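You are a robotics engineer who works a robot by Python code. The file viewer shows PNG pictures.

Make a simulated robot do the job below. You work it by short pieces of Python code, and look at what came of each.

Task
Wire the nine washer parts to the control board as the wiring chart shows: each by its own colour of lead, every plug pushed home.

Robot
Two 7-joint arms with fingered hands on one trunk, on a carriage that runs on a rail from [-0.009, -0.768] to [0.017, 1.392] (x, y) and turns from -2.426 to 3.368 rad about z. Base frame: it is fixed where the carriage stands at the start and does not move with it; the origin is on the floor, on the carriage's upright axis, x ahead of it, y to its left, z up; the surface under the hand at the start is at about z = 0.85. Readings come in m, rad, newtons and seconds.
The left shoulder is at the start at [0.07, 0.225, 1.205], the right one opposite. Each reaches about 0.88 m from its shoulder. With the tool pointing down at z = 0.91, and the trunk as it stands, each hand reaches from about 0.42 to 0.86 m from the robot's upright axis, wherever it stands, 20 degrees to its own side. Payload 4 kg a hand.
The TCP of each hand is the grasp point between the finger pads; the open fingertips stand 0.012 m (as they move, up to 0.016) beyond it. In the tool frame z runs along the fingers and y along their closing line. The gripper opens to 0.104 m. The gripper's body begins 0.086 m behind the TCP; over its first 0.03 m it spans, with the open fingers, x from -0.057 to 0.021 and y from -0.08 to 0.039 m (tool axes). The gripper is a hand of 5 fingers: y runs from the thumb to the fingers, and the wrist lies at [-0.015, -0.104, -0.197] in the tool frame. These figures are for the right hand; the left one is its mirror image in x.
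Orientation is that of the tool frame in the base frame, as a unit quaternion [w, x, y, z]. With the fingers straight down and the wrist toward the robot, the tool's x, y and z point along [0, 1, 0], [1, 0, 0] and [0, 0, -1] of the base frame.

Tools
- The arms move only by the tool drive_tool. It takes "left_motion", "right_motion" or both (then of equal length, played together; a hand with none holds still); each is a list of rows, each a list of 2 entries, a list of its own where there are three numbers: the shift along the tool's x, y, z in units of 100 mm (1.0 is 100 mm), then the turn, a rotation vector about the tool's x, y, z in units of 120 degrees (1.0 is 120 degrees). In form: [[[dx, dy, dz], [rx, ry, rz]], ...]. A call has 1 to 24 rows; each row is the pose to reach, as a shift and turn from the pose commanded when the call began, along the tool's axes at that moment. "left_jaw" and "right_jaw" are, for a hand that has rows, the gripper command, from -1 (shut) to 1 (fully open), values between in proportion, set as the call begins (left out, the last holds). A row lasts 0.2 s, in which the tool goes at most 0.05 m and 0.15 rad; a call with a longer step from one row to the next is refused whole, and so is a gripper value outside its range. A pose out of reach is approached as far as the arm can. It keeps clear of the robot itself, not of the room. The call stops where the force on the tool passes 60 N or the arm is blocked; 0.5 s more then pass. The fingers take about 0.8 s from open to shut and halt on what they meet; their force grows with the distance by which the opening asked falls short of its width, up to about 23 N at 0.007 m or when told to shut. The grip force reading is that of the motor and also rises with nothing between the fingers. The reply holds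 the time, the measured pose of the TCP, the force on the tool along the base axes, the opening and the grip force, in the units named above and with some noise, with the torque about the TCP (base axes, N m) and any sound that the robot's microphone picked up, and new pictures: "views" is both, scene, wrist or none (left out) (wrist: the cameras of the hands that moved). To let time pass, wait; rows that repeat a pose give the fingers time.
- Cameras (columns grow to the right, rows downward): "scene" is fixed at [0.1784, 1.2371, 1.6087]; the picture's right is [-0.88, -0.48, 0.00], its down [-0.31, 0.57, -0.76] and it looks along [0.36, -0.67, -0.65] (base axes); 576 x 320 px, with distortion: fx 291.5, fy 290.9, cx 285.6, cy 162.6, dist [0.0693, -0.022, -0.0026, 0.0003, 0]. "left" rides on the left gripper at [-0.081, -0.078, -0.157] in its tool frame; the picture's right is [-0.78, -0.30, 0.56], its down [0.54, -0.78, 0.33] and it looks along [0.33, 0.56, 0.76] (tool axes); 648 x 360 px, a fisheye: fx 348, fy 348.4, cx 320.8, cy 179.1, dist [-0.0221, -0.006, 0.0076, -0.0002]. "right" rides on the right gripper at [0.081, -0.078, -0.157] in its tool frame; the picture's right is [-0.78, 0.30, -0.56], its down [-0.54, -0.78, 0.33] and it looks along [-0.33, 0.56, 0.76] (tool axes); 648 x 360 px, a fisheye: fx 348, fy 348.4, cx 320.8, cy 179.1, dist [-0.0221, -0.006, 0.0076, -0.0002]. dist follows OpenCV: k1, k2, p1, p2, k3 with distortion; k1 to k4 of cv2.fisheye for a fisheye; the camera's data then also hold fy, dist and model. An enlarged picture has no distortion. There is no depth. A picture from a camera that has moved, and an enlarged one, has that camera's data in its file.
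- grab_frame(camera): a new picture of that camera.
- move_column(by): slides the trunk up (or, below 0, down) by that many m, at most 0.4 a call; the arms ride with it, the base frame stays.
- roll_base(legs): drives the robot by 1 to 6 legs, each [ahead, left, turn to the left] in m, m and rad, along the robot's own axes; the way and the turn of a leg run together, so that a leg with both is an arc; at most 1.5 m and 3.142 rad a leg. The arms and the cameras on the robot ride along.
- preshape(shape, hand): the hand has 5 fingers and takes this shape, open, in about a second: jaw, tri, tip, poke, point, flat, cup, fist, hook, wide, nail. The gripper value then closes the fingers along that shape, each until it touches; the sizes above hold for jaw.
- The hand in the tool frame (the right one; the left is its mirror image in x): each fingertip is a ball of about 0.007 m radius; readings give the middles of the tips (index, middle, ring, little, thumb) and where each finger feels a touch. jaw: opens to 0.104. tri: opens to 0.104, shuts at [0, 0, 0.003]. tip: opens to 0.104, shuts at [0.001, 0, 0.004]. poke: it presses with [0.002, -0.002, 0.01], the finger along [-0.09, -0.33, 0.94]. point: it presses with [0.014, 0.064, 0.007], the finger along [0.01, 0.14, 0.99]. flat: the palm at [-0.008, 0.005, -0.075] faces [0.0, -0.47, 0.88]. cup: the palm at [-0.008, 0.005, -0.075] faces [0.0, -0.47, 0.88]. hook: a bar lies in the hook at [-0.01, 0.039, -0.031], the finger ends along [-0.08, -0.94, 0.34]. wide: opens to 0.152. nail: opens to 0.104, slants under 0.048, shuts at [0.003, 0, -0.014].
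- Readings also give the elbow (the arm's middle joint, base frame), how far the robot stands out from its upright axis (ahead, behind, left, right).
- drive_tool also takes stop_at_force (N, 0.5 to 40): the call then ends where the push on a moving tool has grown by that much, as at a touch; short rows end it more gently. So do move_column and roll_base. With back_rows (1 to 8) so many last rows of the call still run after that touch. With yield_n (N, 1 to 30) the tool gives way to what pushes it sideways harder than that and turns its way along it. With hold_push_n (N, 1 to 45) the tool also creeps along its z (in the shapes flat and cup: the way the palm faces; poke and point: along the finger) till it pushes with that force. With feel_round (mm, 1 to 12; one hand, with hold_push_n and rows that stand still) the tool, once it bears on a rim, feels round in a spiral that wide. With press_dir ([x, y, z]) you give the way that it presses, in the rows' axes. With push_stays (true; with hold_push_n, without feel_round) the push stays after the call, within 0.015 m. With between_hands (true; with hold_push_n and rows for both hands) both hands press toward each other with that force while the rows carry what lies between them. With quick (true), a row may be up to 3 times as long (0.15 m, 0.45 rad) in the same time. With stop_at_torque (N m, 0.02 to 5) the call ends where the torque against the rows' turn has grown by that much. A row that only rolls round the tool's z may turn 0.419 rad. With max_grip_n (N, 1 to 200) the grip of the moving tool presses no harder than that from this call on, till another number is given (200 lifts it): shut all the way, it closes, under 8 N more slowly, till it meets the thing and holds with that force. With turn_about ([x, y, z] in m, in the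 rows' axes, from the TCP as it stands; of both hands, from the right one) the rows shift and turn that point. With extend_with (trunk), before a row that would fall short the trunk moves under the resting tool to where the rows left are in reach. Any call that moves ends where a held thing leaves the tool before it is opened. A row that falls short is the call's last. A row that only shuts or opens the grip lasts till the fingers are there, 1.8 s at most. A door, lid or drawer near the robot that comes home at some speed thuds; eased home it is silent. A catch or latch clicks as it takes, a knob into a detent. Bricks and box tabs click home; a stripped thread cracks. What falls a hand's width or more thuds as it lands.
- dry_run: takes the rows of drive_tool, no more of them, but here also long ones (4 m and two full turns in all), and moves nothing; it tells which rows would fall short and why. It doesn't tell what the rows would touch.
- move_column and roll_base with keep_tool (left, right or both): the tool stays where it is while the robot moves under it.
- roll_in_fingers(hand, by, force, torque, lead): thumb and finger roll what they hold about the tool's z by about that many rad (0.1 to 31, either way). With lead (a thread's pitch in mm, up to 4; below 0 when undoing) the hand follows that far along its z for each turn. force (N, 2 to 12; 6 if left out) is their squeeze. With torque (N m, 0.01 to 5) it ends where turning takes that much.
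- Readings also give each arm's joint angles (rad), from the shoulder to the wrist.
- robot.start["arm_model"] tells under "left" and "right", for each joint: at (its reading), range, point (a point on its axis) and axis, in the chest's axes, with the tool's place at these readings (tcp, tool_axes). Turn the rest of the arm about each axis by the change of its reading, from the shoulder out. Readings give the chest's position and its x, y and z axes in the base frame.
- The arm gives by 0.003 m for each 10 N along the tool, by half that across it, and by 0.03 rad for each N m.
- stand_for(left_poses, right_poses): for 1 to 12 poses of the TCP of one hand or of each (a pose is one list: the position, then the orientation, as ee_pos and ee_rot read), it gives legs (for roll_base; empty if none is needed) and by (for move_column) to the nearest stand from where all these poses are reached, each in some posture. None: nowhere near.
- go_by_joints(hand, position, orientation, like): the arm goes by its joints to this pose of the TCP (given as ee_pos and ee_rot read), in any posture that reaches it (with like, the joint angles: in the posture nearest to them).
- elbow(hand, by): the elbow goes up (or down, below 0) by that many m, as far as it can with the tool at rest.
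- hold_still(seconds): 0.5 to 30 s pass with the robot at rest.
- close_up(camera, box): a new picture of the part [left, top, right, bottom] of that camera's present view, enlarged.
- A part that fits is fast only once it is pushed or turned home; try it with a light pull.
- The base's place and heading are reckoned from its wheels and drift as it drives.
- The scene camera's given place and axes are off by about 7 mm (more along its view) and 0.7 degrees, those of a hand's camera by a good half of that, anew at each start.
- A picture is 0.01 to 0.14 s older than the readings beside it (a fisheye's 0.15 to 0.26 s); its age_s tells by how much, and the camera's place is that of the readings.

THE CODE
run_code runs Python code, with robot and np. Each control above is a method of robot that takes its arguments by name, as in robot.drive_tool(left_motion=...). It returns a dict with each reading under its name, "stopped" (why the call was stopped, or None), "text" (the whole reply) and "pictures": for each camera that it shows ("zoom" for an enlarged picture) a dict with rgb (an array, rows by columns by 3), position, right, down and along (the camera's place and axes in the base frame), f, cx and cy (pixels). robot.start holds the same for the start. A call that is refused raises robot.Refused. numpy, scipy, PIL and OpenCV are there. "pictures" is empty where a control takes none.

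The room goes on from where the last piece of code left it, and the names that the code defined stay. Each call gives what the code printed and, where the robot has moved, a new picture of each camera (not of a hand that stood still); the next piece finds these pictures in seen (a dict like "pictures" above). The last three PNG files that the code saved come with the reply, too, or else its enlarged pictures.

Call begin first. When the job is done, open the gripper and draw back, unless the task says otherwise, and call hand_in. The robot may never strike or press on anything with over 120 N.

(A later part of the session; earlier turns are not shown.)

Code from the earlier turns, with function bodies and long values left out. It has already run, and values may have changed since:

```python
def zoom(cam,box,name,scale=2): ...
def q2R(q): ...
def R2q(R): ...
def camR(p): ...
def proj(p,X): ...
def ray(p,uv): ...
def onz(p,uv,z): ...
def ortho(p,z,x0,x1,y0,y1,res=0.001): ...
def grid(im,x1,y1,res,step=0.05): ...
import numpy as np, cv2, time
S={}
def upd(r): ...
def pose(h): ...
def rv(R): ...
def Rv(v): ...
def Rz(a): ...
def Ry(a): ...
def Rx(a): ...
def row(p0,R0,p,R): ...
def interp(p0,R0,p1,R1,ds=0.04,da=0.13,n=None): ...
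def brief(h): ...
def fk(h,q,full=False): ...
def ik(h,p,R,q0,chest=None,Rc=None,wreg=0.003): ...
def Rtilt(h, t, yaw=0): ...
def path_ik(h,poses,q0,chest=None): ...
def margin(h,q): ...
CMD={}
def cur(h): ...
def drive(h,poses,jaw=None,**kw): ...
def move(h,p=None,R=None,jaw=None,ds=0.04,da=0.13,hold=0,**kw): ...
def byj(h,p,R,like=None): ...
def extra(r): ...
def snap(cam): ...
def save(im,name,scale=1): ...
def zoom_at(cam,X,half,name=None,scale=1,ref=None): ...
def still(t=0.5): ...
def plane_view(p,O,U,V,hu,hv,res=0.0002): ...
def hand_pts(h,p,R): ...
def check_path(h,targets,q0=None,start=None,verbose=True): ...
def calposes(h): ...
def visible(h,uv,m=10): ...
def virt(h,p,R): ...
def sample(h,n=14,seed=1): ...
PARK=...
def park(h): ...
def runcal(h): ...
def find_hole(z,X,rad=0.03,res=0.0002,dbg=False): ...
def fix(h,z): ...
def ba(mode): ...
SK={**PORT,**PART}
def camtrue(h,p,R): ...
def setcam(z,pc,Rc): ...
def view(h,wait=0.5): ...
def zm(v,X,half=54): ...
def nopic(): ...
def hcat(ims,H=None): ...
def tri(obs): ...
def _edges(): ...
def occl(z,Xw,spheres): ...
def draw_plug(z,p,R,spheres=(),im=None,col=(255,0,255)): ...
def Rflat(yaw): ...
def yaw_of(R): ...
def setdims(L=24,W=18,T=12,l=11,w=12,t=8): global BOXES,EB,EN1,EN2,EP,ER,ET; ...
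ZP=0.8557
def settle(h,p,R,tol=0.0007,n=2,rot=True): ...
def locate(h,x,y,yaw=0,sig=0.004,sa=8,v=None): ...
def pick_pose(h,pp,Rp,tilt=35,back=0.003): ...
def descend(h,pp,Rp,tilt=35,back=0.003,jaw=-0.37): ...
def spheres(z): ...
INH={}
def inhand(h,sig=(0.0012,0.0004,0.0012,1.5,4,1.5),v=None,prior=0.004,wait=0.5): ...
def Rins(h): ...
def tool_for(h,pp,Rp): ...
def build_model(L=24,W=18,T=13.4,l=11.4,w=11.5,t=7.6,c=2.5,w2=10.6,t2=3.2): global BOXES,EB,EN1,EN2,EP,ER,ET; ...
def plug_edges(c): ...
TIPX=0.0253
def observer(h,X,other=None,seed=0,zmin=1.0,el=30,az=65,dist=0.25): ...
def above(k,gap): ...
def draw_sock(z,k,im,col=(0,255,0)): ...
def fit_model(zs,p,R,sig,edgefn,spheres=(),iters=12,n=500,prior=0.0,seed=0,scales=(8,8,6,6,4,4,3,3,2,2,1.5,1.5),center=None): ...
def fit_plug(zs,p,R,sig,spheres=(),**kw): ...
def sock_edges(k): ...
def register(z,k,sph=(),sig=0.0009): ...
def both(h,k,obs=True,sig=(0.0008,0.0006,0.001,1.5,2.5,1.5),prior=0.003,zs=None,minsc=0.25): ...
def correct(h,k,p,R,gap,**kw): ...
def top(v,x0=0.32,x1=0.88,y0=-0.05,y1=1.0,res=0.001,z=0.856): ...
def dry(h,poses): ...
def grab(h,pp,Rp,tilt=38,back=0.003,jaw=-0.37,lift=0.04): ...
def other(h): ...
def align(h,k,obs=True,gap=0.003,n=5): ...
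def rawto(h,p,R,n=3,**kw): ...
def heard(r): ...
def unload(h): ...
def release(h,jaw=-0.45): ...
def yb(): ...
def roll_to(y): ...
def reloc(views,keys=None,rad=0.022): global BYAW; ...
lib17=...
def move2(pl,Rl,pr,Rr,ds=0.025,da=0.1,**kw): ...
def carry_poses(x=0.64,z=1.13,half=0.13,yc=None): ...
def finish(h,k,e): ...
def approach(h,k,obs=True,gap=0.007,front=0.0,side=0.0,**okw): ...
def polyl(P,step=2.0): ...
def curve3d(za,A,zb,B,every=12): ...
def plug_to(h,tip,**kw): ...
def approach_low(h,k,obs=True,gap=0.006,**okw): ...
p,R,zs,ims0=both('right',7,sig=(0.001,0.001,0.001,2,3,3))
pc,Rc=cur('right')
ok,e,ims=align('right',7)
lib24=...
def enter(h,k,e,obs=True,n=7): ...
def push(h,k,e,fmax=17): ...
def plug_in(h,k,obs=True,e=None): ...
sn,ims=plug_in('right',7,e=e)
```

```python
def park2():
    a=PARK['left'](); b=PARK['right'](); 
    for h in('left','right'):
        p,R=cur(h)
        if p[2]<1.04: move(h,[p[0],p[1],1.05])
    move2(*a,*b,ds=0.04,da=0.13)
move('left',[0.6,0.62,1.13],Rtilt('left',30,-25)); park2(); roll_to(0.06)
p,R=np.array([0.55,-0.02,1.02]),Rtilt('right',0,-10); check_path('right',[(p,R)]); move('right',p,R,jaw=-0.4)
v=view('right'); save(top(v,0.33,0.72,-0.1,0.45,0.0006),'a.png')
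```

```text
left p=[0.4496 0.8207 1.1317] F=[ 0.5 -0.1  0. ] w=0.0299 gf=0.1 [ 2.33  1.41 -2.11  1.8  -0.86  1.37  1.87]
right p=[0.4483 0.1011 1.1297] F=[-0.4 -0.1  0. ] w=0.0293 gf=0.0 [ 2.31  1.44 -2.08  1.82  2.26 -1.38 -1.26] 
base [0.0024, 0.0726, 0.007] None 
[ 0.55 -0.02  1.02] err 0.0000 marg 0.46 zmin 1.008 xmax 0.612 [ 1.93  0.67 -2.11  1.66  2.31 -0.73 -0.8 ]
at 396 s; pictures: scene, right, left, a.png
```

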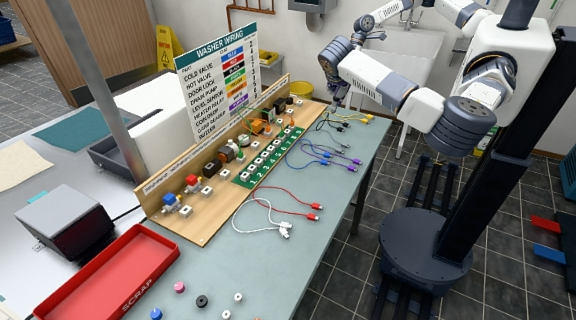

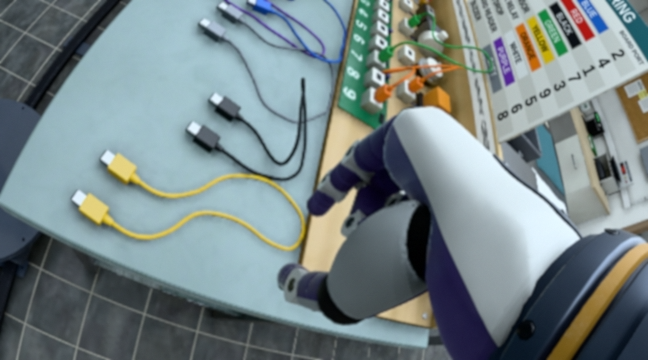

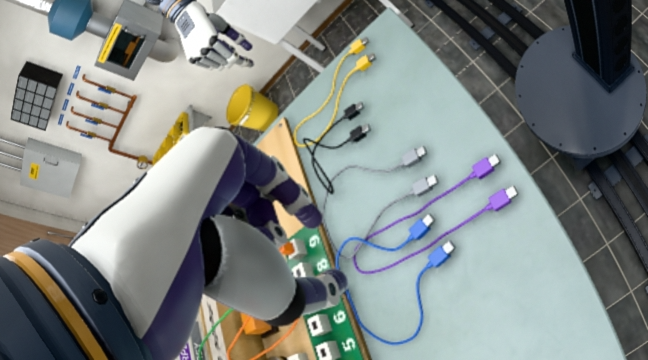

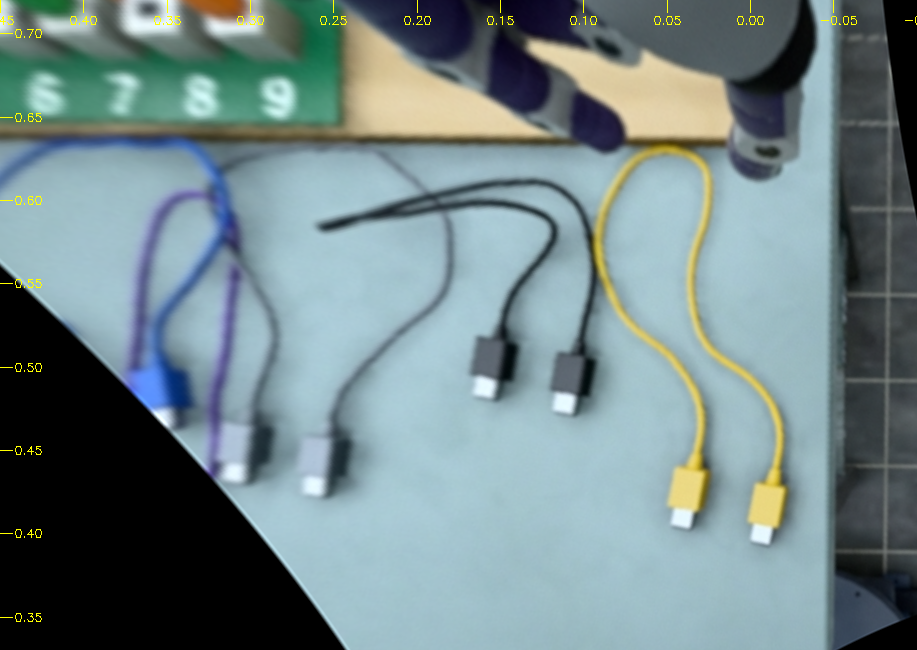

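```python
lib25=r'''
def pick(h,x,y,yaw,tilt=36,jaw=-0.4,sig=0.004,sa=7,back=0.002,minsc=0.33):
    R=Rtilt(h,-22,yaw); p=np.array([x,y,ZP])+Rz(yaw)@np.array([0.04,0,0.08])
    p0,R0=cur(h)
    if np.linalg.norm(p0[:2]-p[:2])>0.06: move(h,p+[0,0,0.07],R,jaw=jaw)
    move(h,p,R,jaw=jaw)
    pp,Rp,sc,im=locate(h,x,y,yaw,sig=sig,sa=sa)
    if sc<minsc: print('POOR FIT'); return False,[im]
    ok,ims=grab(h,pp,Rp,tilt=tilt,jaw=jaw,back=back); print(np.round(S[h+'_joint angles'],2))
    return ok,[im]+ims[-1:]
def unflip(h):
    q=S[h+'_joint angles']
    if q[4]>0.5 and q[5]<0:
        p,R=cur(h); r=byj(h,p,R,[1.5,0.7,-1.7,1.5,-1.0,0.9,2.0]); print('unflip',np.round(S[h+'_joint angles'],2))
'''
exec(lib25)
move('right',[0.5,-0.1,1.17],Rtilt('right',0,10)); unflip('right')
ok,ims=pick('right',0.417,-0.010,-10)
if ok: move('right',[0.45,-0.11,0.93],ds=0.02)
save(hcat(ims,400),'a.png')
```

```text
unflip [ 1.89  0.88 -1.6   1.62 -0.82  1.41  2.17]
plug [ 0.4182 -0.0113  0.8557] yaw -11.6 score 0.57 px [238. 258.] [ True]
re-seen [1.2 0.1 0. ] yaw -11.1 score 0.62
STOPPED: stopped in row 5 (right hand): the force on the tool changed by as much as was asked; the commanded pose now lies on the row's line, as far along as the tool got
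at pick, off [-1.4 -0.8  3.2] [0.03, -0.08, 3.12] 
right p=[ 0.4212 -0.0132  0.9021] F=[ 0.3 -0.4 -0.4] w=0.0108 gf=10.3 right_touch: [[0.0012, 0.0084, 0.0037], -, -, -, [0.0005, -0.0095, 0.0031]]
right in hand [-0.5844  0.0778  7.7731] X [ 0.817 -0.035  0.576] angle 54.8 change mm [ 1.6 -0.2 -0.9] deg [ 1.9 -0.8  1.8] score 0.62
[ 1.37  0.74 -1.8   1.61 -0.8   1.    2.46]
at 419 s; pictures: scene, right, a.png
```

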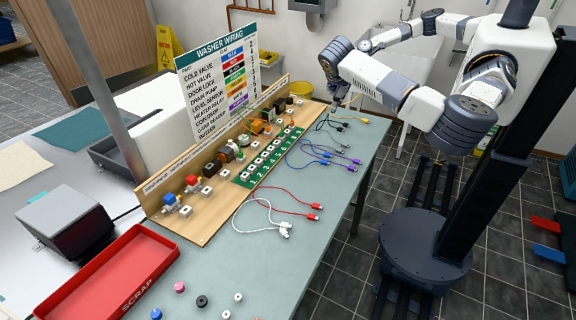

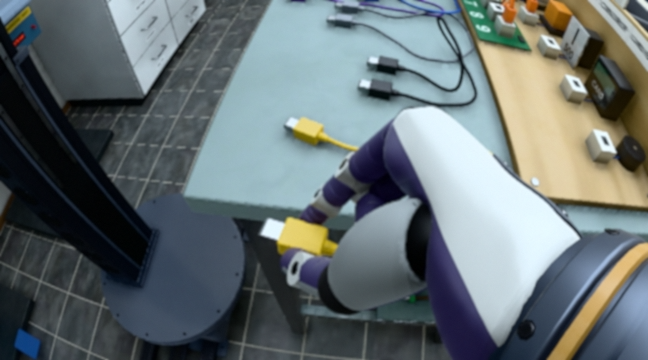

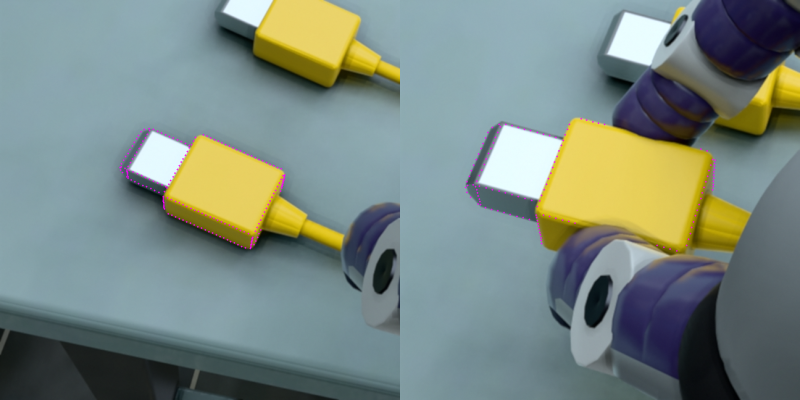

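```python
def rough(v,uv_body,uv_tip):
    a,b=onz(v,[uv_body,uv_tip],0.860); d=b-a; return a[0],a[1],(np.degrees(np.arctan2(d[1],d[0]))+360)%360-180
v=view('right'); x,y,yw=rough(v,(309,130),(292,124)); print(x,y,yw)
pp,Rp,sc,im=locate('right',x,y,yw,v=v,sig=0.003,sa=8)
ok,ims=pick('left',pp[0],pp[1],yaw_of(Rp),sig=0.002,sa=4)
if ok:
    move2([0.47,0.10,1.0],None,[0.47,-0.1,1.0],None,ds=0.02)
    move2(*carry_poses())
save(hcat([im]+ims,400),'a.png')
```

```text
0.4269116967472842 0.033505688176208775 -19.909499757340654
plug [0.4263 0.0356 0.8557] yaw -23.1 score 0.62 px [309. 131.] [ True]
plug [0.4263 0.0333 0.8557] yaw -22.6 score 0.59 px [388. 262.] [ True]
re-seen [0.6 0.8 0. ] yaw -22.9 score 0.58
STOPPED: stopped in row 5 (left hand): the force on the tool changed by as much as was asked; the commanded pose now lies on the row's line, as far along as the tool got
at pick, off [-2.7  0.2  2.4] [0.48, 0.39, 5.05] [None, None, None, None, [0.0046, -0.0263, 0.0107]]
left p=[0.4294 0.0327 0.8996] F=[-0.3  0.3 -0.4] w=0.0107 gf=10.5 left_touch: [[-0.0005, 0.0076, 0.0037], -, -, -, [-0.0017, -0.0098, 0.0025]] | right_touch: [[0.0009, 0.0079, 0.0041], -, -, -, [-0.0002, -0.0105, 0.0032]]
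left in hand [ 1.1927 -0.8258  5.8624] X [-0.806 -0.065  0.589] angle 53.8 change mm [ 1.3  1.2 -0.6] deg [-1.2  0.2 -3.8] score 0.57
[ 1.5   0.07 -2.07  1.07 -0.48  1.34  2.02]
left p=[0.4709 0.0989 0.9985] F=[-0.2  0.  -0.2] w=0.0116 gf=10.1 [ 1.67  0.21 -2.03  1.1  -0.44  1.53  2.04]
right p=[ 0.4679 -0.1005  1.001 ] F=[ 0.1 -0.2  0.3] w=0.0115 gf=10.2 [ 1.52  0.86 -1.71  1.48 -0.71  1.33  2.42] 
left p=[0.633  0.2065 1.1312] F=[ 0.  -0.6 -0.1] w=0.0125 gf=10.6 [ 2.2   0.82 -2.32  1.89 -1.7   0.1   2.52]
right p=[ 0.6304 -0.0528  1.1331] F=[0.3 0.8 0.5] w=0.0115 gf=10.3 [ 1.72  0.96 -1.67  1.93 -1.87  0.48  2.44]
at 440 s; pictures: scene, right, left, a.png
```

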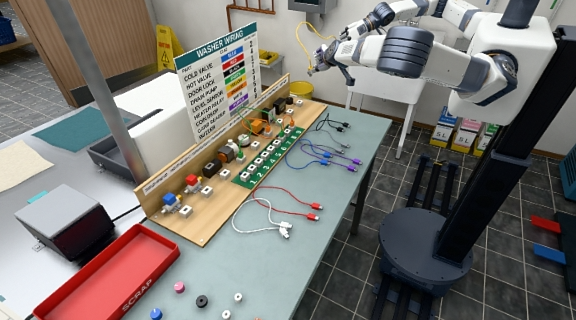

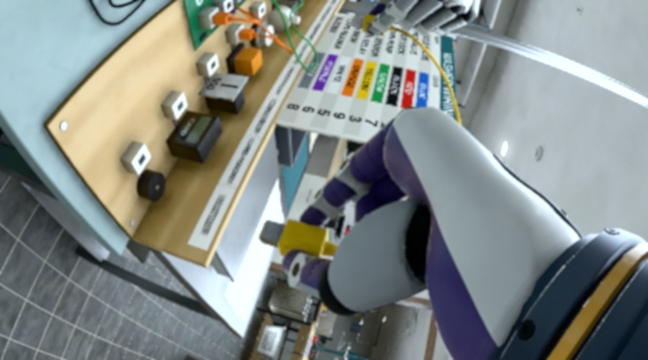

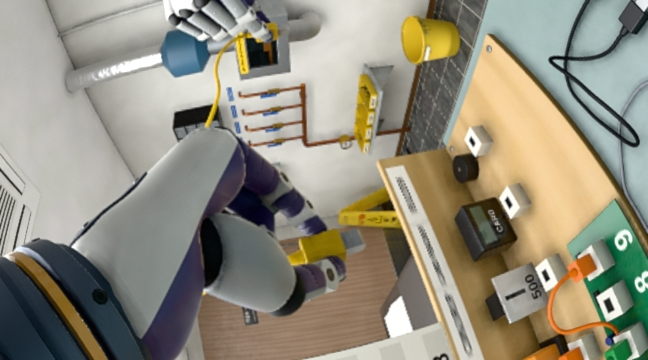

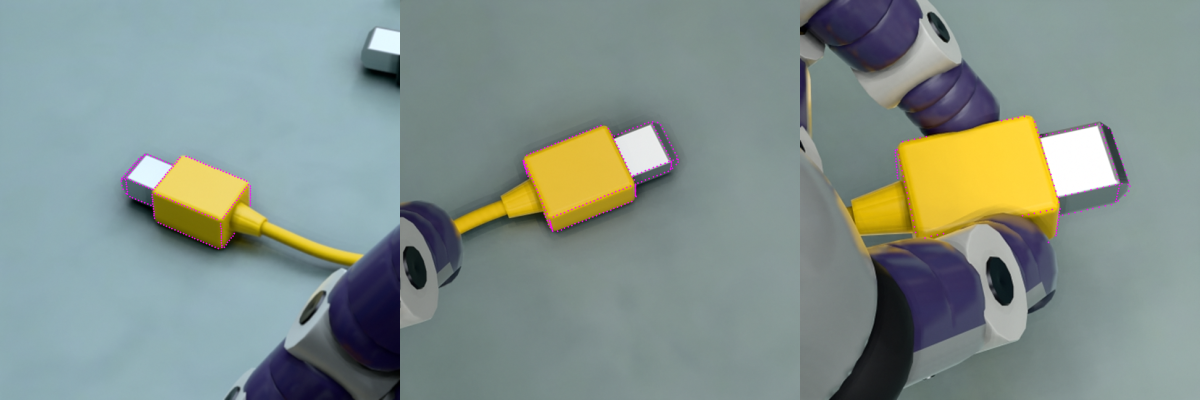

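```python
roll_to(0.50); move2(*carry_poses(x=0.68,z=1.06))
vl=view('left'); vr=view('right',0); reloc([vl,vr])
approach('right','level',front=0.02)
ok,e,ims=align('right','level'); print(ok); save(hcat(ims,500),'a.png')
```

```text
base [0.0069, 0.4881, -0.016] None 
left p=[0.6736 0.6177 1.0632] F=[-0.4  0.4 -0.2] w=0.0120 gf=10.2 [ 1.82  0.87 -2.04  1.76 -1.79  0.15  2.39]
right p=[0.6702 0.3585 1.0649] F=[-0.1 -1.   0.1] w=0.0115 gf=10.3 [ 1.58  0.85 -1.71  1.76 -1.92  0.34  2.37] 
reloc n=12 shift mm [ 0.5 -0.2] yaw 0.07 max resid 0.7
right in hand [-1.0997  0.0243  8.2127] X [ 0.812 -0.02   0.583] angle 54.3 change mm [-0.2  0.  -0.7] deg [ 0.3  0.5 -0.9] score 0.50
right in hand [-1.0822  0.0152  8.0716] X [ 0.807 -0.027  0.59 ] angle 53.8 change mm [-0.1  0.   0.1] deg [0.1 0.5 0.4] score 0.51
right p=[0.7585 0.4468 0.9194] F=[ 0.4 -0.6 -0.8] w=0.0115 gf=10.1 [1.503, 0.354, -2.063, 1.164, -1.812, -0.03, 2.395]
  view 0 socket off [-0.5  0.8 -0.4] score 0.59
  view 1 socket off [-0.  -0.2  0.3] score 0.59
right a [-0.7 -0.3  7.4] angle 55.2 tip-socket mm [-2.9 -1.9  7.5] rot err [-0.3  1.2  0.2] score 0.45
  view 0 socket off [-0.4 -0.1 -1.3] score 0.55
  view 1 socket off [-0.2 -0.3  0.4] score 0.54
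right a [-0.6 -0.4  7. ] angle 55.0 tip-socket mm [0.7 0.1 2.6] rot err [-0.6  1.   0.4] score 0.44
True
at 459 s; pictures: scene, right, left, a.png
```

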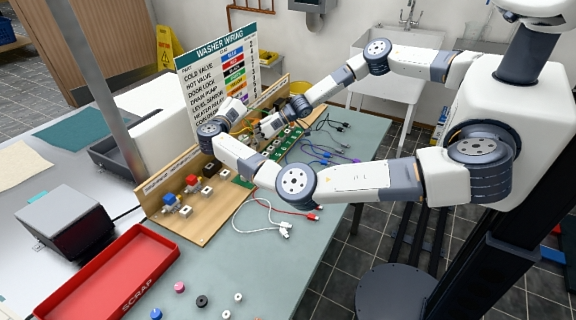

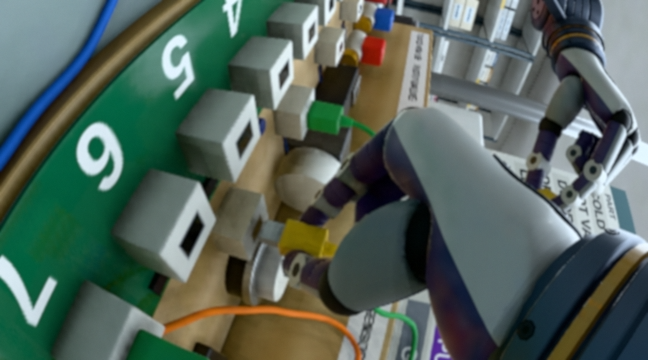

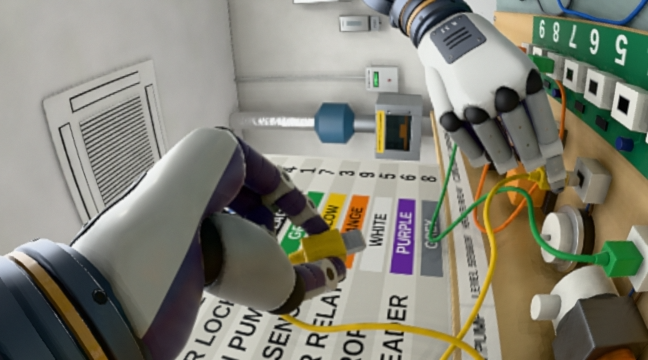

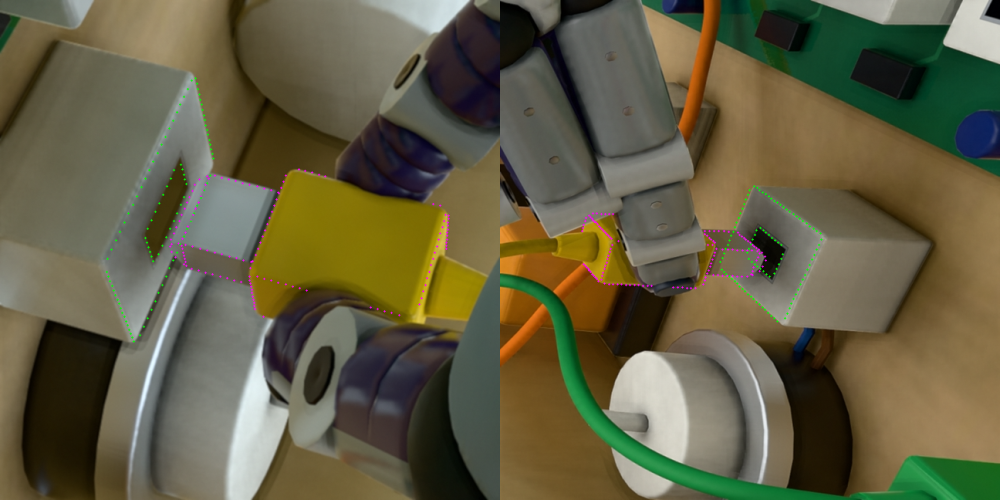

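```python
sn,ims=plug_in('right','level',e=e); save(hcat(ims,430),'a.png')
if sn:
    move('right',[0.62,0.36,1.08],Rtilt('right',35,20))
    p,R=tool_for('left',np.array([0.70,0.56,1.05]),Rins('left')); move('left',p,R,ds=0.025,da=0.1)
    print(S['left_joint angles'],S['right_joint angles'])
```

```text
view 0 socket off [-0.4  0.7 -0.2] score 0.44
  view 1 socket off [ 0.1  0.1 -0.1] score 0.49
right a [-0.3 -0.8  6.5] angle 54.8 tip-socket mm [-0.4 -0.3  0.6] rot err [0.1 0.8 0.1] score 0.45
   F [0.06, 0.18, -0.37]
  view 0 socket off [-0.7  1.2 -0.5] score 0.42
  view 1 socket off [ 0.   0.2 -0.4] score 0.38
right a [-1.  -0.6  7. ] angle 53.1 tip-socket mm [ 1.5  0.2 -2.3] rot err [-0.4 -0.9 -0.5] score 0.38
   F [0.17, -0.23, 0.86]
  view 0 socket off [-0.4  0.6 -0.6] score 0.35
  view 1 socket off [ 0.2  0.4 -0.5] score 0.32
right a [-1.3  0.3  7.1] angle 49.3 tip-socket mm [ 1.9  1.2 -4.4] rot err [-1.2 -4.8  0.2] score 0.32
   F [-0.03, 0.6, 2.47]
6.5mm [-0.2  0.4  3.4] ; 8.3mm [-0.4 -0.7  5.4] ; 9.4mm [-1.4  0.1  8. ] ; 9.1mm [-1.8 -0.6 10.4] ; 14.4mm [-1.  -1.1  8.8] heard: snap; 14.9mm [-2.6 -0.7 12.3] 
released right p=[0.7316 0.4478 0.9211] F=[-0.1 -0.1 -1.3] w=0.0280 gf=0.2 
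[2.068, 0.485, -2.501, 1.669, -1.009, -0.208, 1.96] [1.517, 0.817, -1.426, 1.597, -1.129, 0.942, 1.641]
at 482 s; pictures: scene, right, left, a.png
```

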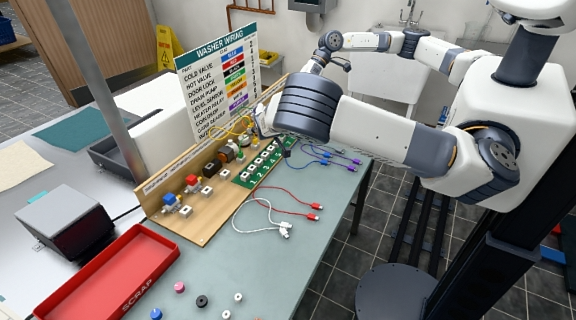

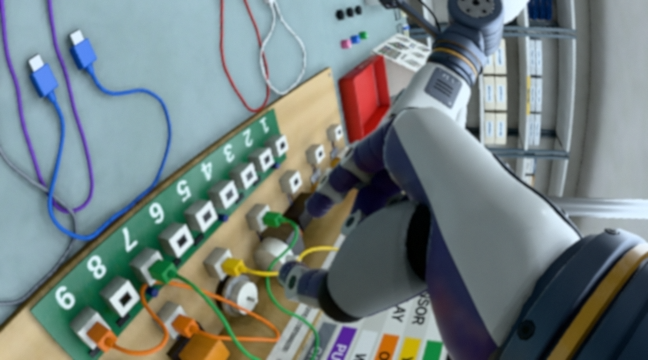

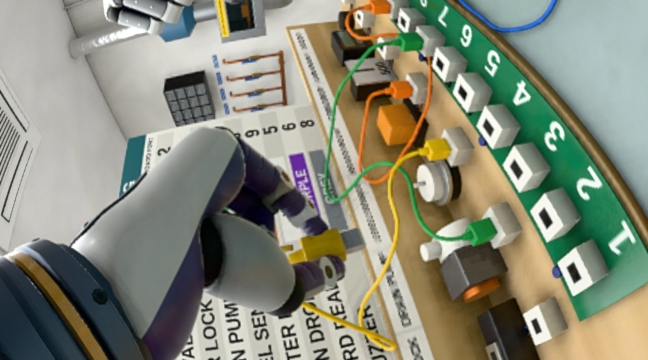

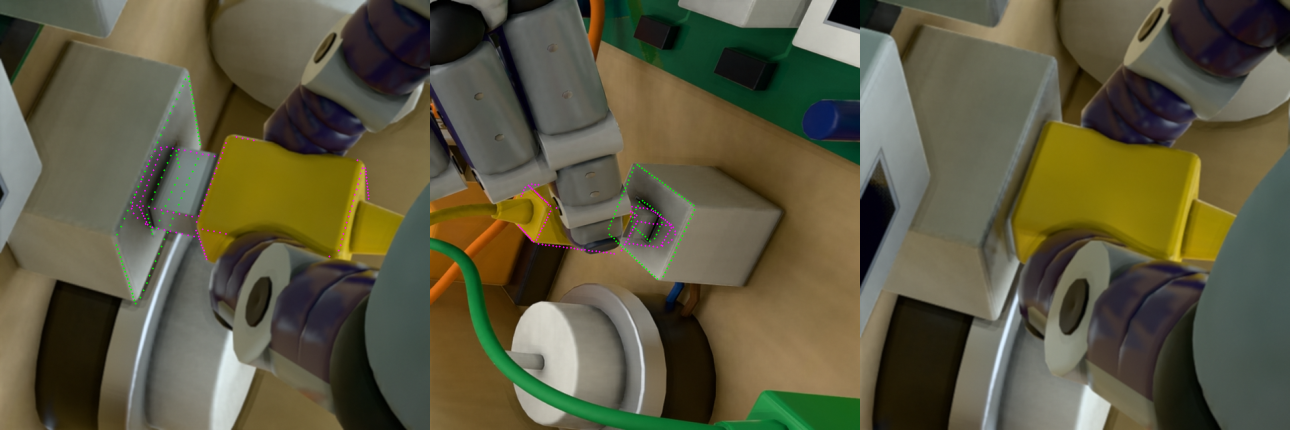

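```python
def elbow_to(h,z):
    d=z-S[h+'_elbow'][2]
    if abs(d)>0.02:
        upd(robot.elbow(hand=h,by=float(d))); CMD.pop(h,None)
    print(h,'elbow',S[h+'_elbow'],np.round(S[h+'_joint angles'],2))
elbow_to('left',1.22)
approach('left',3,front=0.025)
ok,e,ims=align('left',3); print(ok); save(hcat(ims,500),'a.png')
```

```text
left elbow [0.3535, 0.9065, 1.2766] [ 1.79  0.68 -2.04  1.67  0.9  -0.16 -0.24]
left in hand [ 1.6992 -0.5193  6.7621] X [-0.858  0.02   0.513] angle 59.2 change mm [ 0.1  0.3 -1. ] deg [ 0.2 -5.4  4.8] score 0.57
left in hand [ 1.8038 -0.2982  7.1555] X [-0.86   0.017  0.51 ] angle 59.3 change mm [ 0.1  0.2 -0.4] deg [-0.7 -0.1 -0.2] score 0.54
left p=[0.6835 0.5385 0.9281] F=[ 0.5 -0.4 -0.2] w=0.0124 gf=10.2 [1.255, 0.656, -1.676, 1.604, 0.321, -0.286, -0.168]
  view 0 socket off [0.5 1.1 0. ] score 0.66
  view 1 socket off [0.1 0.4 0.6] score 0.68
left a [ 1.1 -0.9  6.1] angle 59.5 tip-socket mm [-2.5 -0.3  8.6] rot err [-1.1  0.4  0.7] score 0.56
  view 0 socket off [-0.5 -0.7 -0.8] score 0.60
  view 1 socket off [0.3 0.3 0.5] score 0.64
left a [ 0.9 -0.8  6.3] angle 60.5 tip-socket mm [-1.5  0.   3.4] rot err [-0.2  1.4  1.8] score 0.45
  view 0 socket off [-0.3 -0.6  0.1] score 0.60
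  view 1 socket off [0.2 0.3 0.6] score 0.63
left a [ 0.9 -1.   5.9] angle 59.4 tip-socket mm [ 0.5 -0.7  3.5] rot err [-0.7  0.3  0.9] score 0.52
True
at 500 s; pictures: scene, right, left, a.png
```

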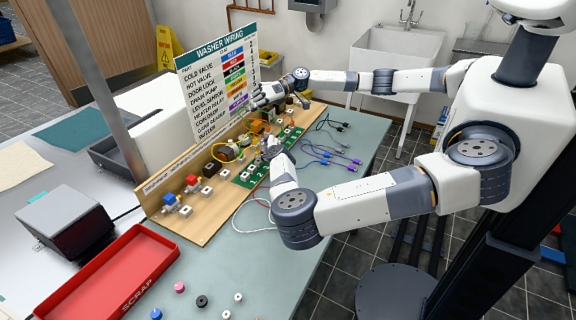

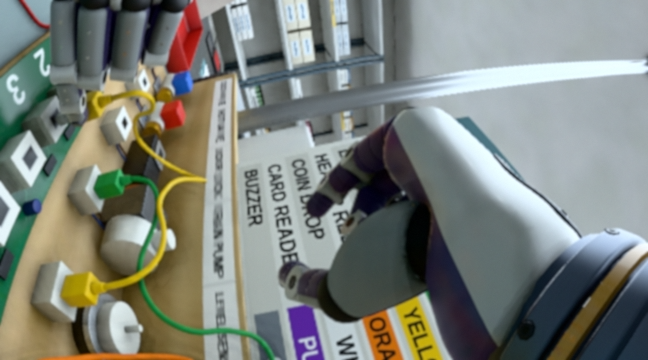

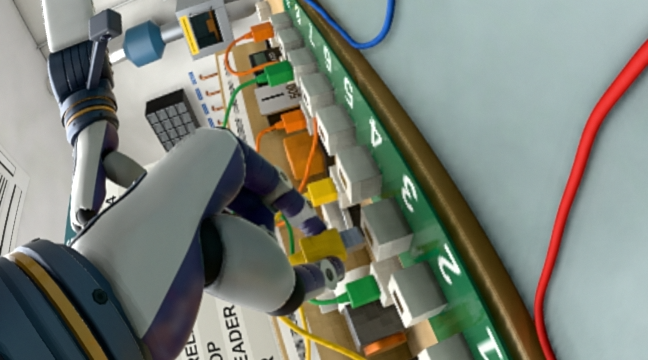

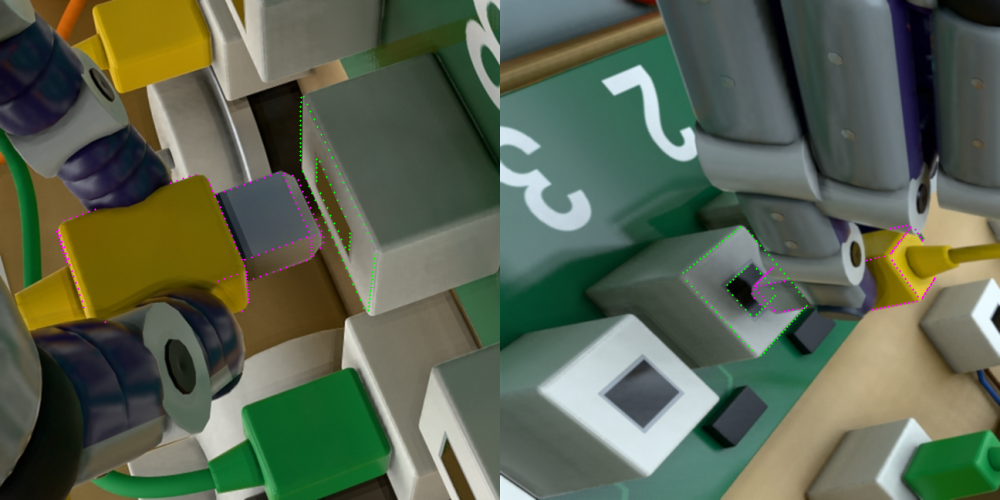

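```python
sn,ims=plug_in('left',3,e=e); save(hcat(ims,400),'a.png')
if sn:
    move('right',[0.62,0.36,1.10],Rtilt('right',35,20))
    move('left',[0.62,0.66,1.08],Rtilt('left',30,-10)); print(S['left_joint angles'],S['right_joint angles'])
    park2(); unflip('left'); unflip('right')
    r=robot.close_up(camera='scene',box=[150,90,330,250]); save(r['pictures']['zoom']['rgb'],'b.png',1.6)
```

```text
view 0 socket off [-0.1 -0.1 -0.5] score 0.39
  view 1 socket off [0.2 0.1 0.2] score 0.50
left a [ 1.1 -0.9  6.3] angle 59.6 tip-socket mm [-0.2 -0.1 -1.3] rot err [-1.   0.5  0.8] score 0.53
   F [-0.11, -0.16, 0.0]
  view 0 socket off [ 0.1  0.3 -0.1] score 0.49
  view 1 socket off [0.3 0.2 0.4] score 0.44
left a [ 1.2 -1.   5.6] angle 58.5 tip-socket mm [ 0.3 -0.2 -3. ] rot err [-0.1 -0.7  0.5] score 0.48
   F [0.3, 0.18, 0.85]
5.2mm [-0.1 -0.4  3. ] ; 9.2mm [-0.5 -0.4  3.8] ; 9.7mm [-0.5 -0.4  6.1] ; 10.1mm [-0.1  0.1  8.3] ; 11.4mm [-1.9  1.1 11.1] ; 15.4mm [-1.2  2.1 10.9] heard: snap; 15.7mm [-1.   2.9 14. ] 
released left p=[0.6607 0.5352 0.9264] F=[ 0.2  0.2 -0.2] w=0.0289 gf=0.1 
[1.829, 0.929, -1.84, 1.623, 2.201, -0.817, -1.45] [1.559, 0.806, -1.426, 1.583, -1.115, 0.969, 1.658]
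left p=[0.4491 0.8461 1.1273] F=[-0.1  0.7  0. ] w=0.0289 gf=0.1 [ 2.1   1.47 -1.84  1.82  2.23 -1.42 -1.24]
right p=[0.4478 0.1271 1.1283] F=[ 0.   1.1 -0.2] w=0.0277 gf=0.1 [ 1.7   1.42 -1.41  1.81 -0.95  1.44  1.94] 
unflip [ 1.66  1.47 -1.36  1.82 -0.95  1.46  1.93]
at 532 s; pictures: scene, right, left, a.png, b.png
```

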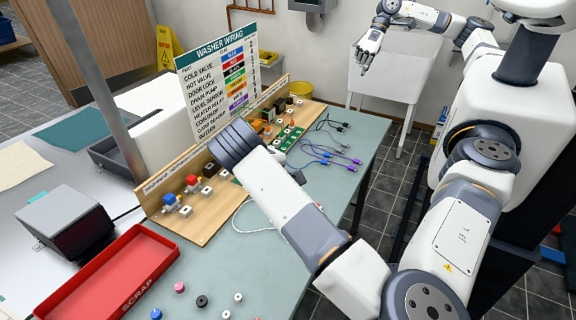

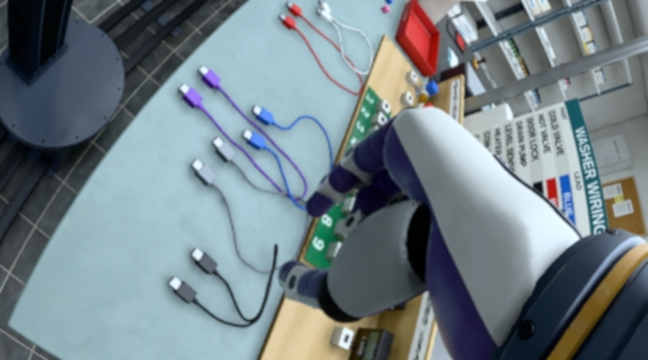

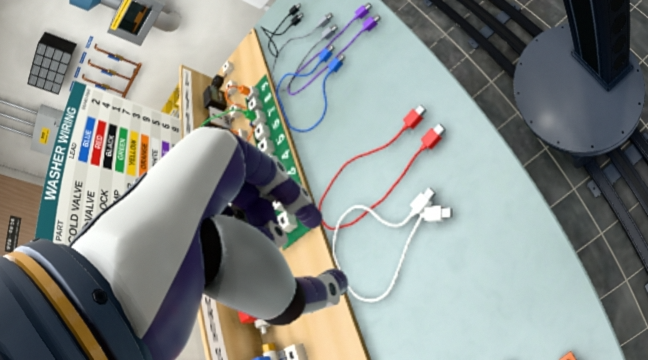

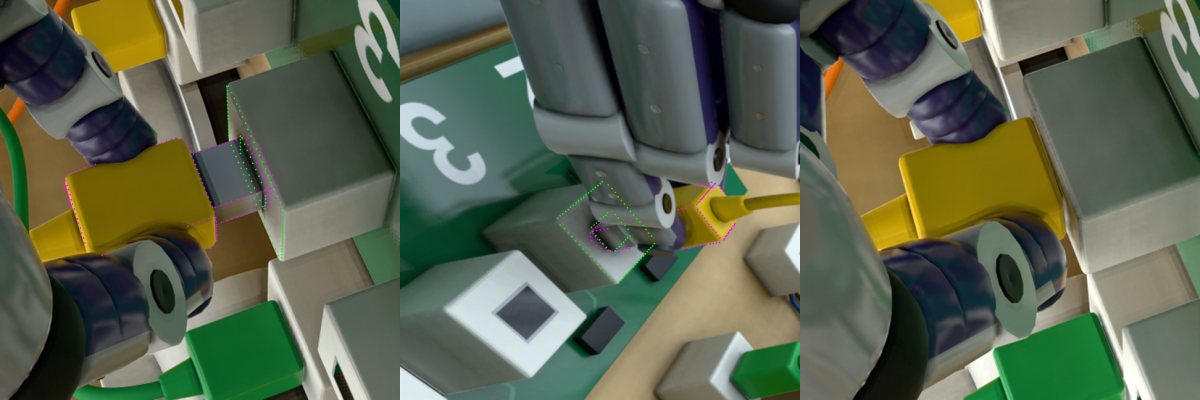

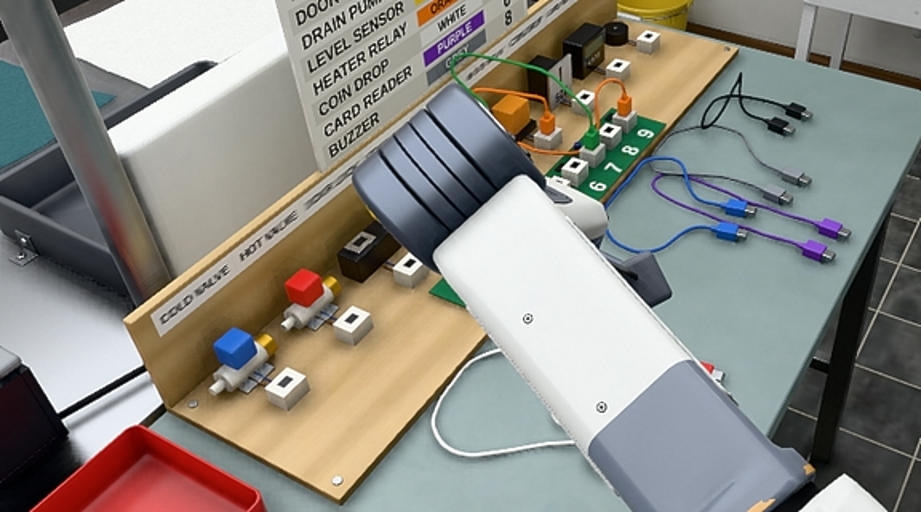

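```python
roll_to(0.17)
ok,ims=pick('right',0.497,0.106,-11)
if ok:
    move('right',[0.50,0.01,0.93],ds=0.02)
save(hcat(ims,400),'a.png')
```

```text
base [-0.0016, 0.1714, 0.006] None 
plug [0.497  0.1059 0.8557] yaw -10.9 score 0.47 px [240. 250.] [ True]
re-seen [-0.8  0.7  0. ] yaw -9.9 score 0.56
at pick, off [-1.1 -0.2  2.8] [0.6, -0.64, 3.37] [None, None, None, None, [-0.0051, -0.0249, 0.0119]]
right p=[0.4965 0.1053 0.9024] F=[-0.1  0.  -0.2] w=0.0068 gf=10.3 right_touch: [[0.0, 0.0074, 0.0048], -, -, -, [-0.0013, -0.0115, 0.0034]]
BAD WIDTH
[ 1.29  0.54 -1.62  1.23 -0.83  1.22  2.4 ]
at 549 s; pictures: scene, right, left, a.png
```

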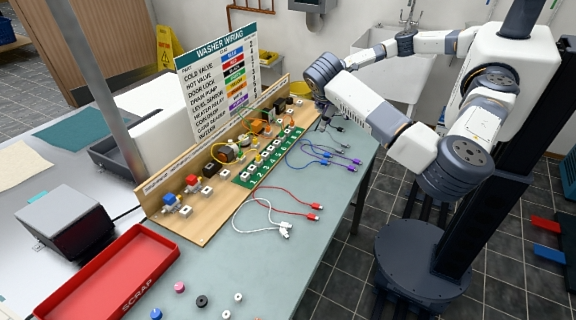

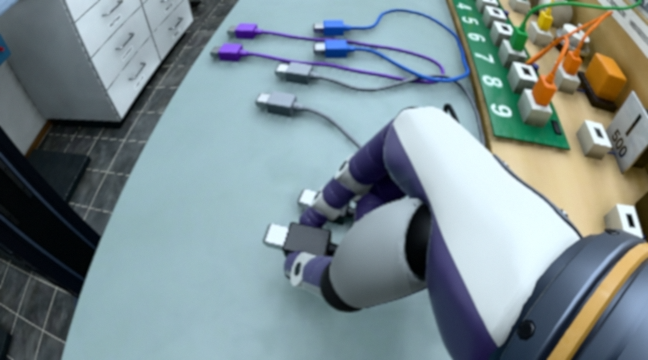

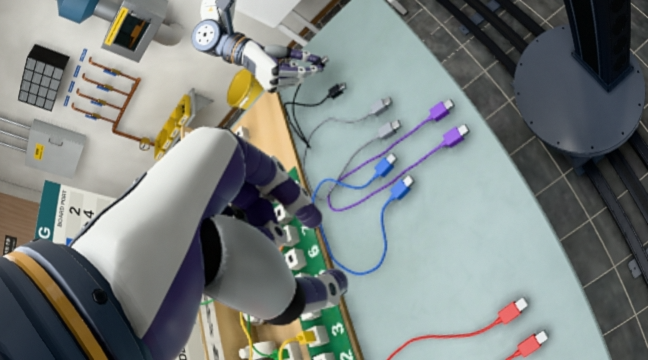

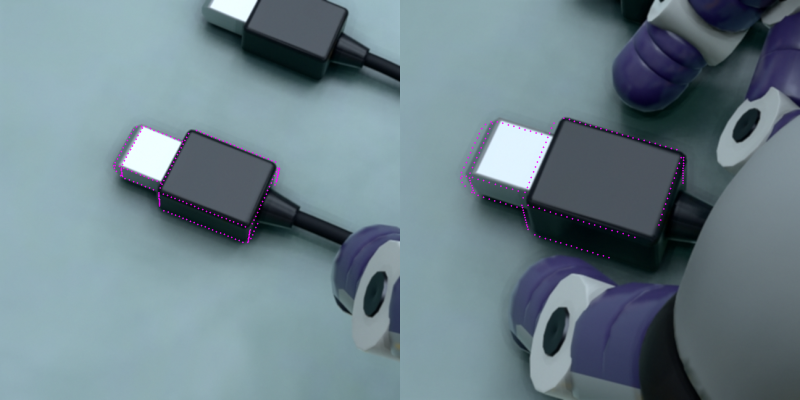

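```python
lib17=lib17.replace("if not 0.009<S[h+'_gripper_width']<0.019:","T=S.get(h+'_touch') if h+'_touch' in r['text'] else None\n    if T is None or T[0] is None or T[4] is None or not 0.014<T[0][1]-T[4][1]<0.022:"); exec(lib17)
print(S['right_fingertips'])
_,im=inhand('right',sig=(0.0015,0.001,0.0015,2,3,3))
move('right',[0.50,0.02,0.93],ds=0.02)
v=view('right'); save(hcat([im,top(v,0.40,0.68,0.0,0.3,0.0006)],450),'a.png')
```

```text
[[0.0006, 0.0108, 0.005], [-0.0094, -0.0013, -0.0595], [-0.0251, -0.0048, -0.066], [-0.0373, -0.0063, -0.0707], [-0.0005, -0.0161, 0.0043]]
right in hand [-3.8651 -0.0462  7.9287] X [ 0.799 -0.057  0.599] angle 53.1 change mm [-1.4 -0.2 -2. ] deg [1.3 0.8 3.1] score 0.64
at 551 s; pictures: scene, right, a.png
```

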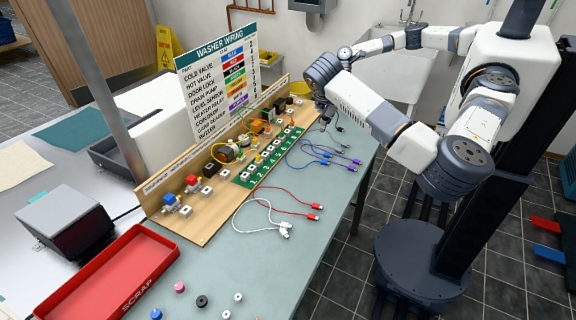

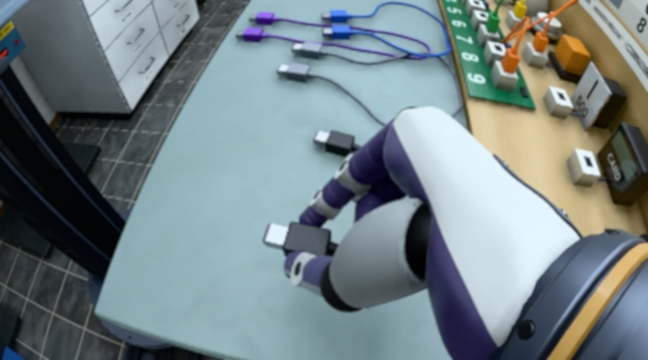

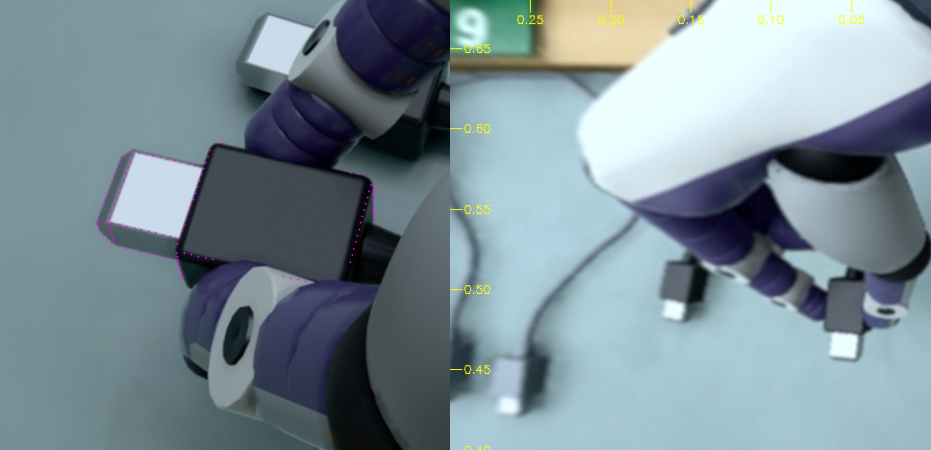

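```python
ok,ims=pick('left',0.505,0.155,-10,back=0.0035)
if ok:
    move2([0.52,0.20,1.0],None,[0.51,0.02,1.0],None,ds=0.02)
    move2(*carry_poses())
    r=robot.close_up(camera='scene',box=[250,10,400,150]); save(r['pictures']['zoom']['rgb'],'b.png',1.2)
save(hcat(ims,400),'a.png')
```

```text
plug [0.5046 0.1514 0.8557] yaw -11.7 score 0.51 px [385. 258.] [ True]
re-seen [ 0.3 -1.3  0. ] yaw -17.1 score 0.42
STOPPED: stopped in row 5 (left hand): the force on the tool changed by as much as was asked; the commanded pose now lies on the row's line, as far along as the tool got
at pick, off [ 1.3 -0.3  1.6] [-0.55, 0.32, 4.01] [None, None, None, None, [0.0048, -0.0244, 0.0109]]
left p=[0.5112 0.1467 0.9011] F=[ 0.1  1.1 -0.4] w=0.0076 gf=10.4 left_touch: [[-0.0001, 0.0085, 0.0043], -, -, -, [-0.002, -0.0101, 0.0043]] | right_touch: [[0.0006, 0.0083, 0.0049], -, -, -, [0.0003, -0.0102, 0.0032]]
left in hand [ 1.7408 -1.9729  4.7808] X [-0.703 -0.086  0.706] angle 44.9 change mm [-5.1 -0.9 -0.7] deg [-1.4  9.2 -4.6] score 0.38
[ 1.28 -0.05 -1.59  0.51 -0.92  1.68  2.  ]
left p=[0.5214 0.1989 1.0032] F=[0.  0.1 0.3] w=0.0076 gf=10.6 [ 1.43  0.16 -1.54  0.79 -0.86  1.76  2.16]
right p=[0.509  0.0198 1.0007] F=[ 0.   0.  -0.5] w=0.0068 gf=10.2 [ 1.42  0.72 -1.57  1.29 -0.78  1.42  2.42] 
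left p=[0.6353 0.2991 1.134 ] F=[-0.5  0.  -0.6] w=0.0076 gf=10.7 [ 1.54  0.9  -1.41  1.8  -1.57  0.68  2.2 ]
right p=[0.6316 0.0412 1.1312] F=[ 0.5 -0.1 -0.4] w=0.0067 gf=10.0 [ 1.6   0.97 -1.54  1.93 -1.86  0.54  2.4 ]
at 574 s; pictures: scene, right, left, b.png, a.png
```

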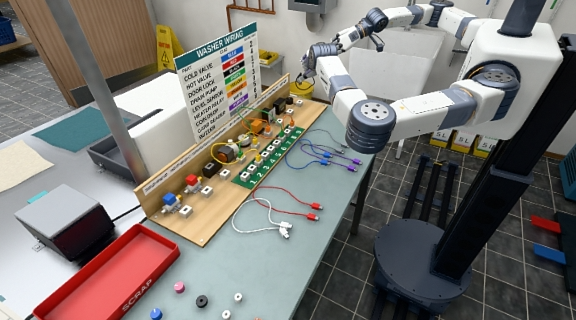

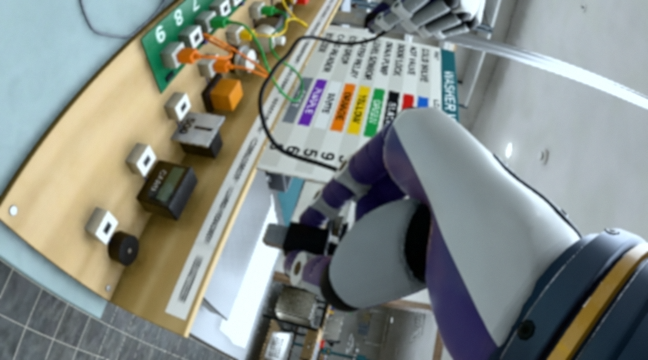

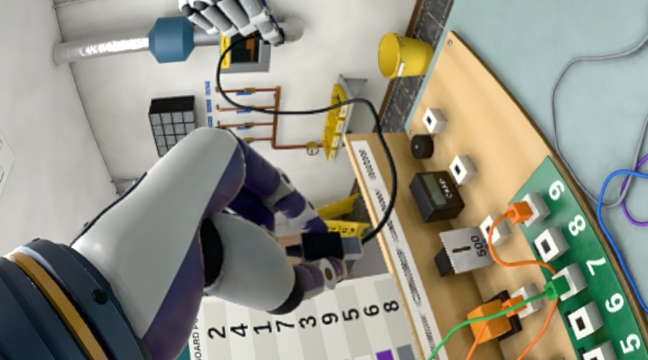

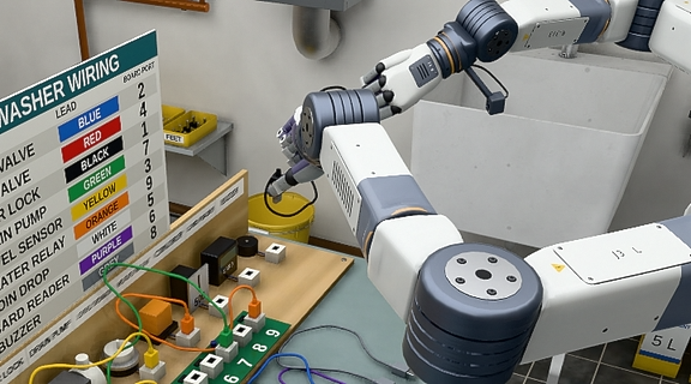

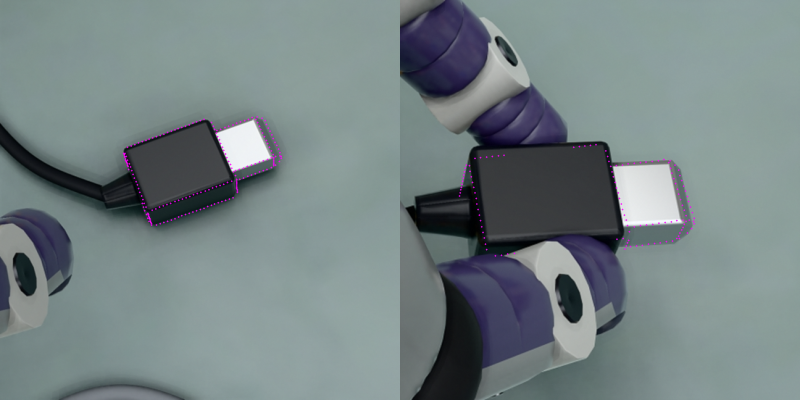

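```python
def inhand2(h,sig=(0.003,0.0015,0.003,5,8,6),prior=0.001):
    v=view(h); pt,Rt=v['tp']; a,B=INH[h]; pw,Rw=pt+Rt@a,Rt@B; sp=spheres(v); c=pw+Rw[:,0]*0.005
    zs=[zm(v,c,54)]; vo=view(other(h),0)
    if visible(other(h),proj(vo,c),15)[0]: zs.append(zm(vo,c,54))
    p,R,sc=fit_plug(zs[:1],pw,Rw,sig,sp,prior=prior,iters=20,n=800)
    if len(zs)>1:
        p,R,sc=fit_plug(zs,p,R,(0.001,0.001,0.002,2,4,2),sp,prior=prior,iters=16,n=600)
    INH[h]=(Rt.T@(p-pt),Rt.T@R); B=INH[h][1]
    print(h,'a',(INH[h][0]*1000).round(1),'X',B[:,0].round(3),'Y',B[:,1].round(3),'angle %.1f'%np.degrees(np.arctan2(abs(B[0,0]),B[2,0])),'score %.2f'%sc)
    return [draw_plug(z,p,R,sp) for z in zs]
p,R=cur('right'); move('right',p+[0.02,0.03,0.05],Rx(15)@R)
ims=inhand2('left'); save(hcat(ims),'a.png')
```

```text
left a [ 1.9 -0.6  5. ] X [-0.737 -0.189  0.649] Y [-0.142  0.982  0.125] angle 48.6 score 0.42
at 576 s; pictures: scene, right, a.png
```

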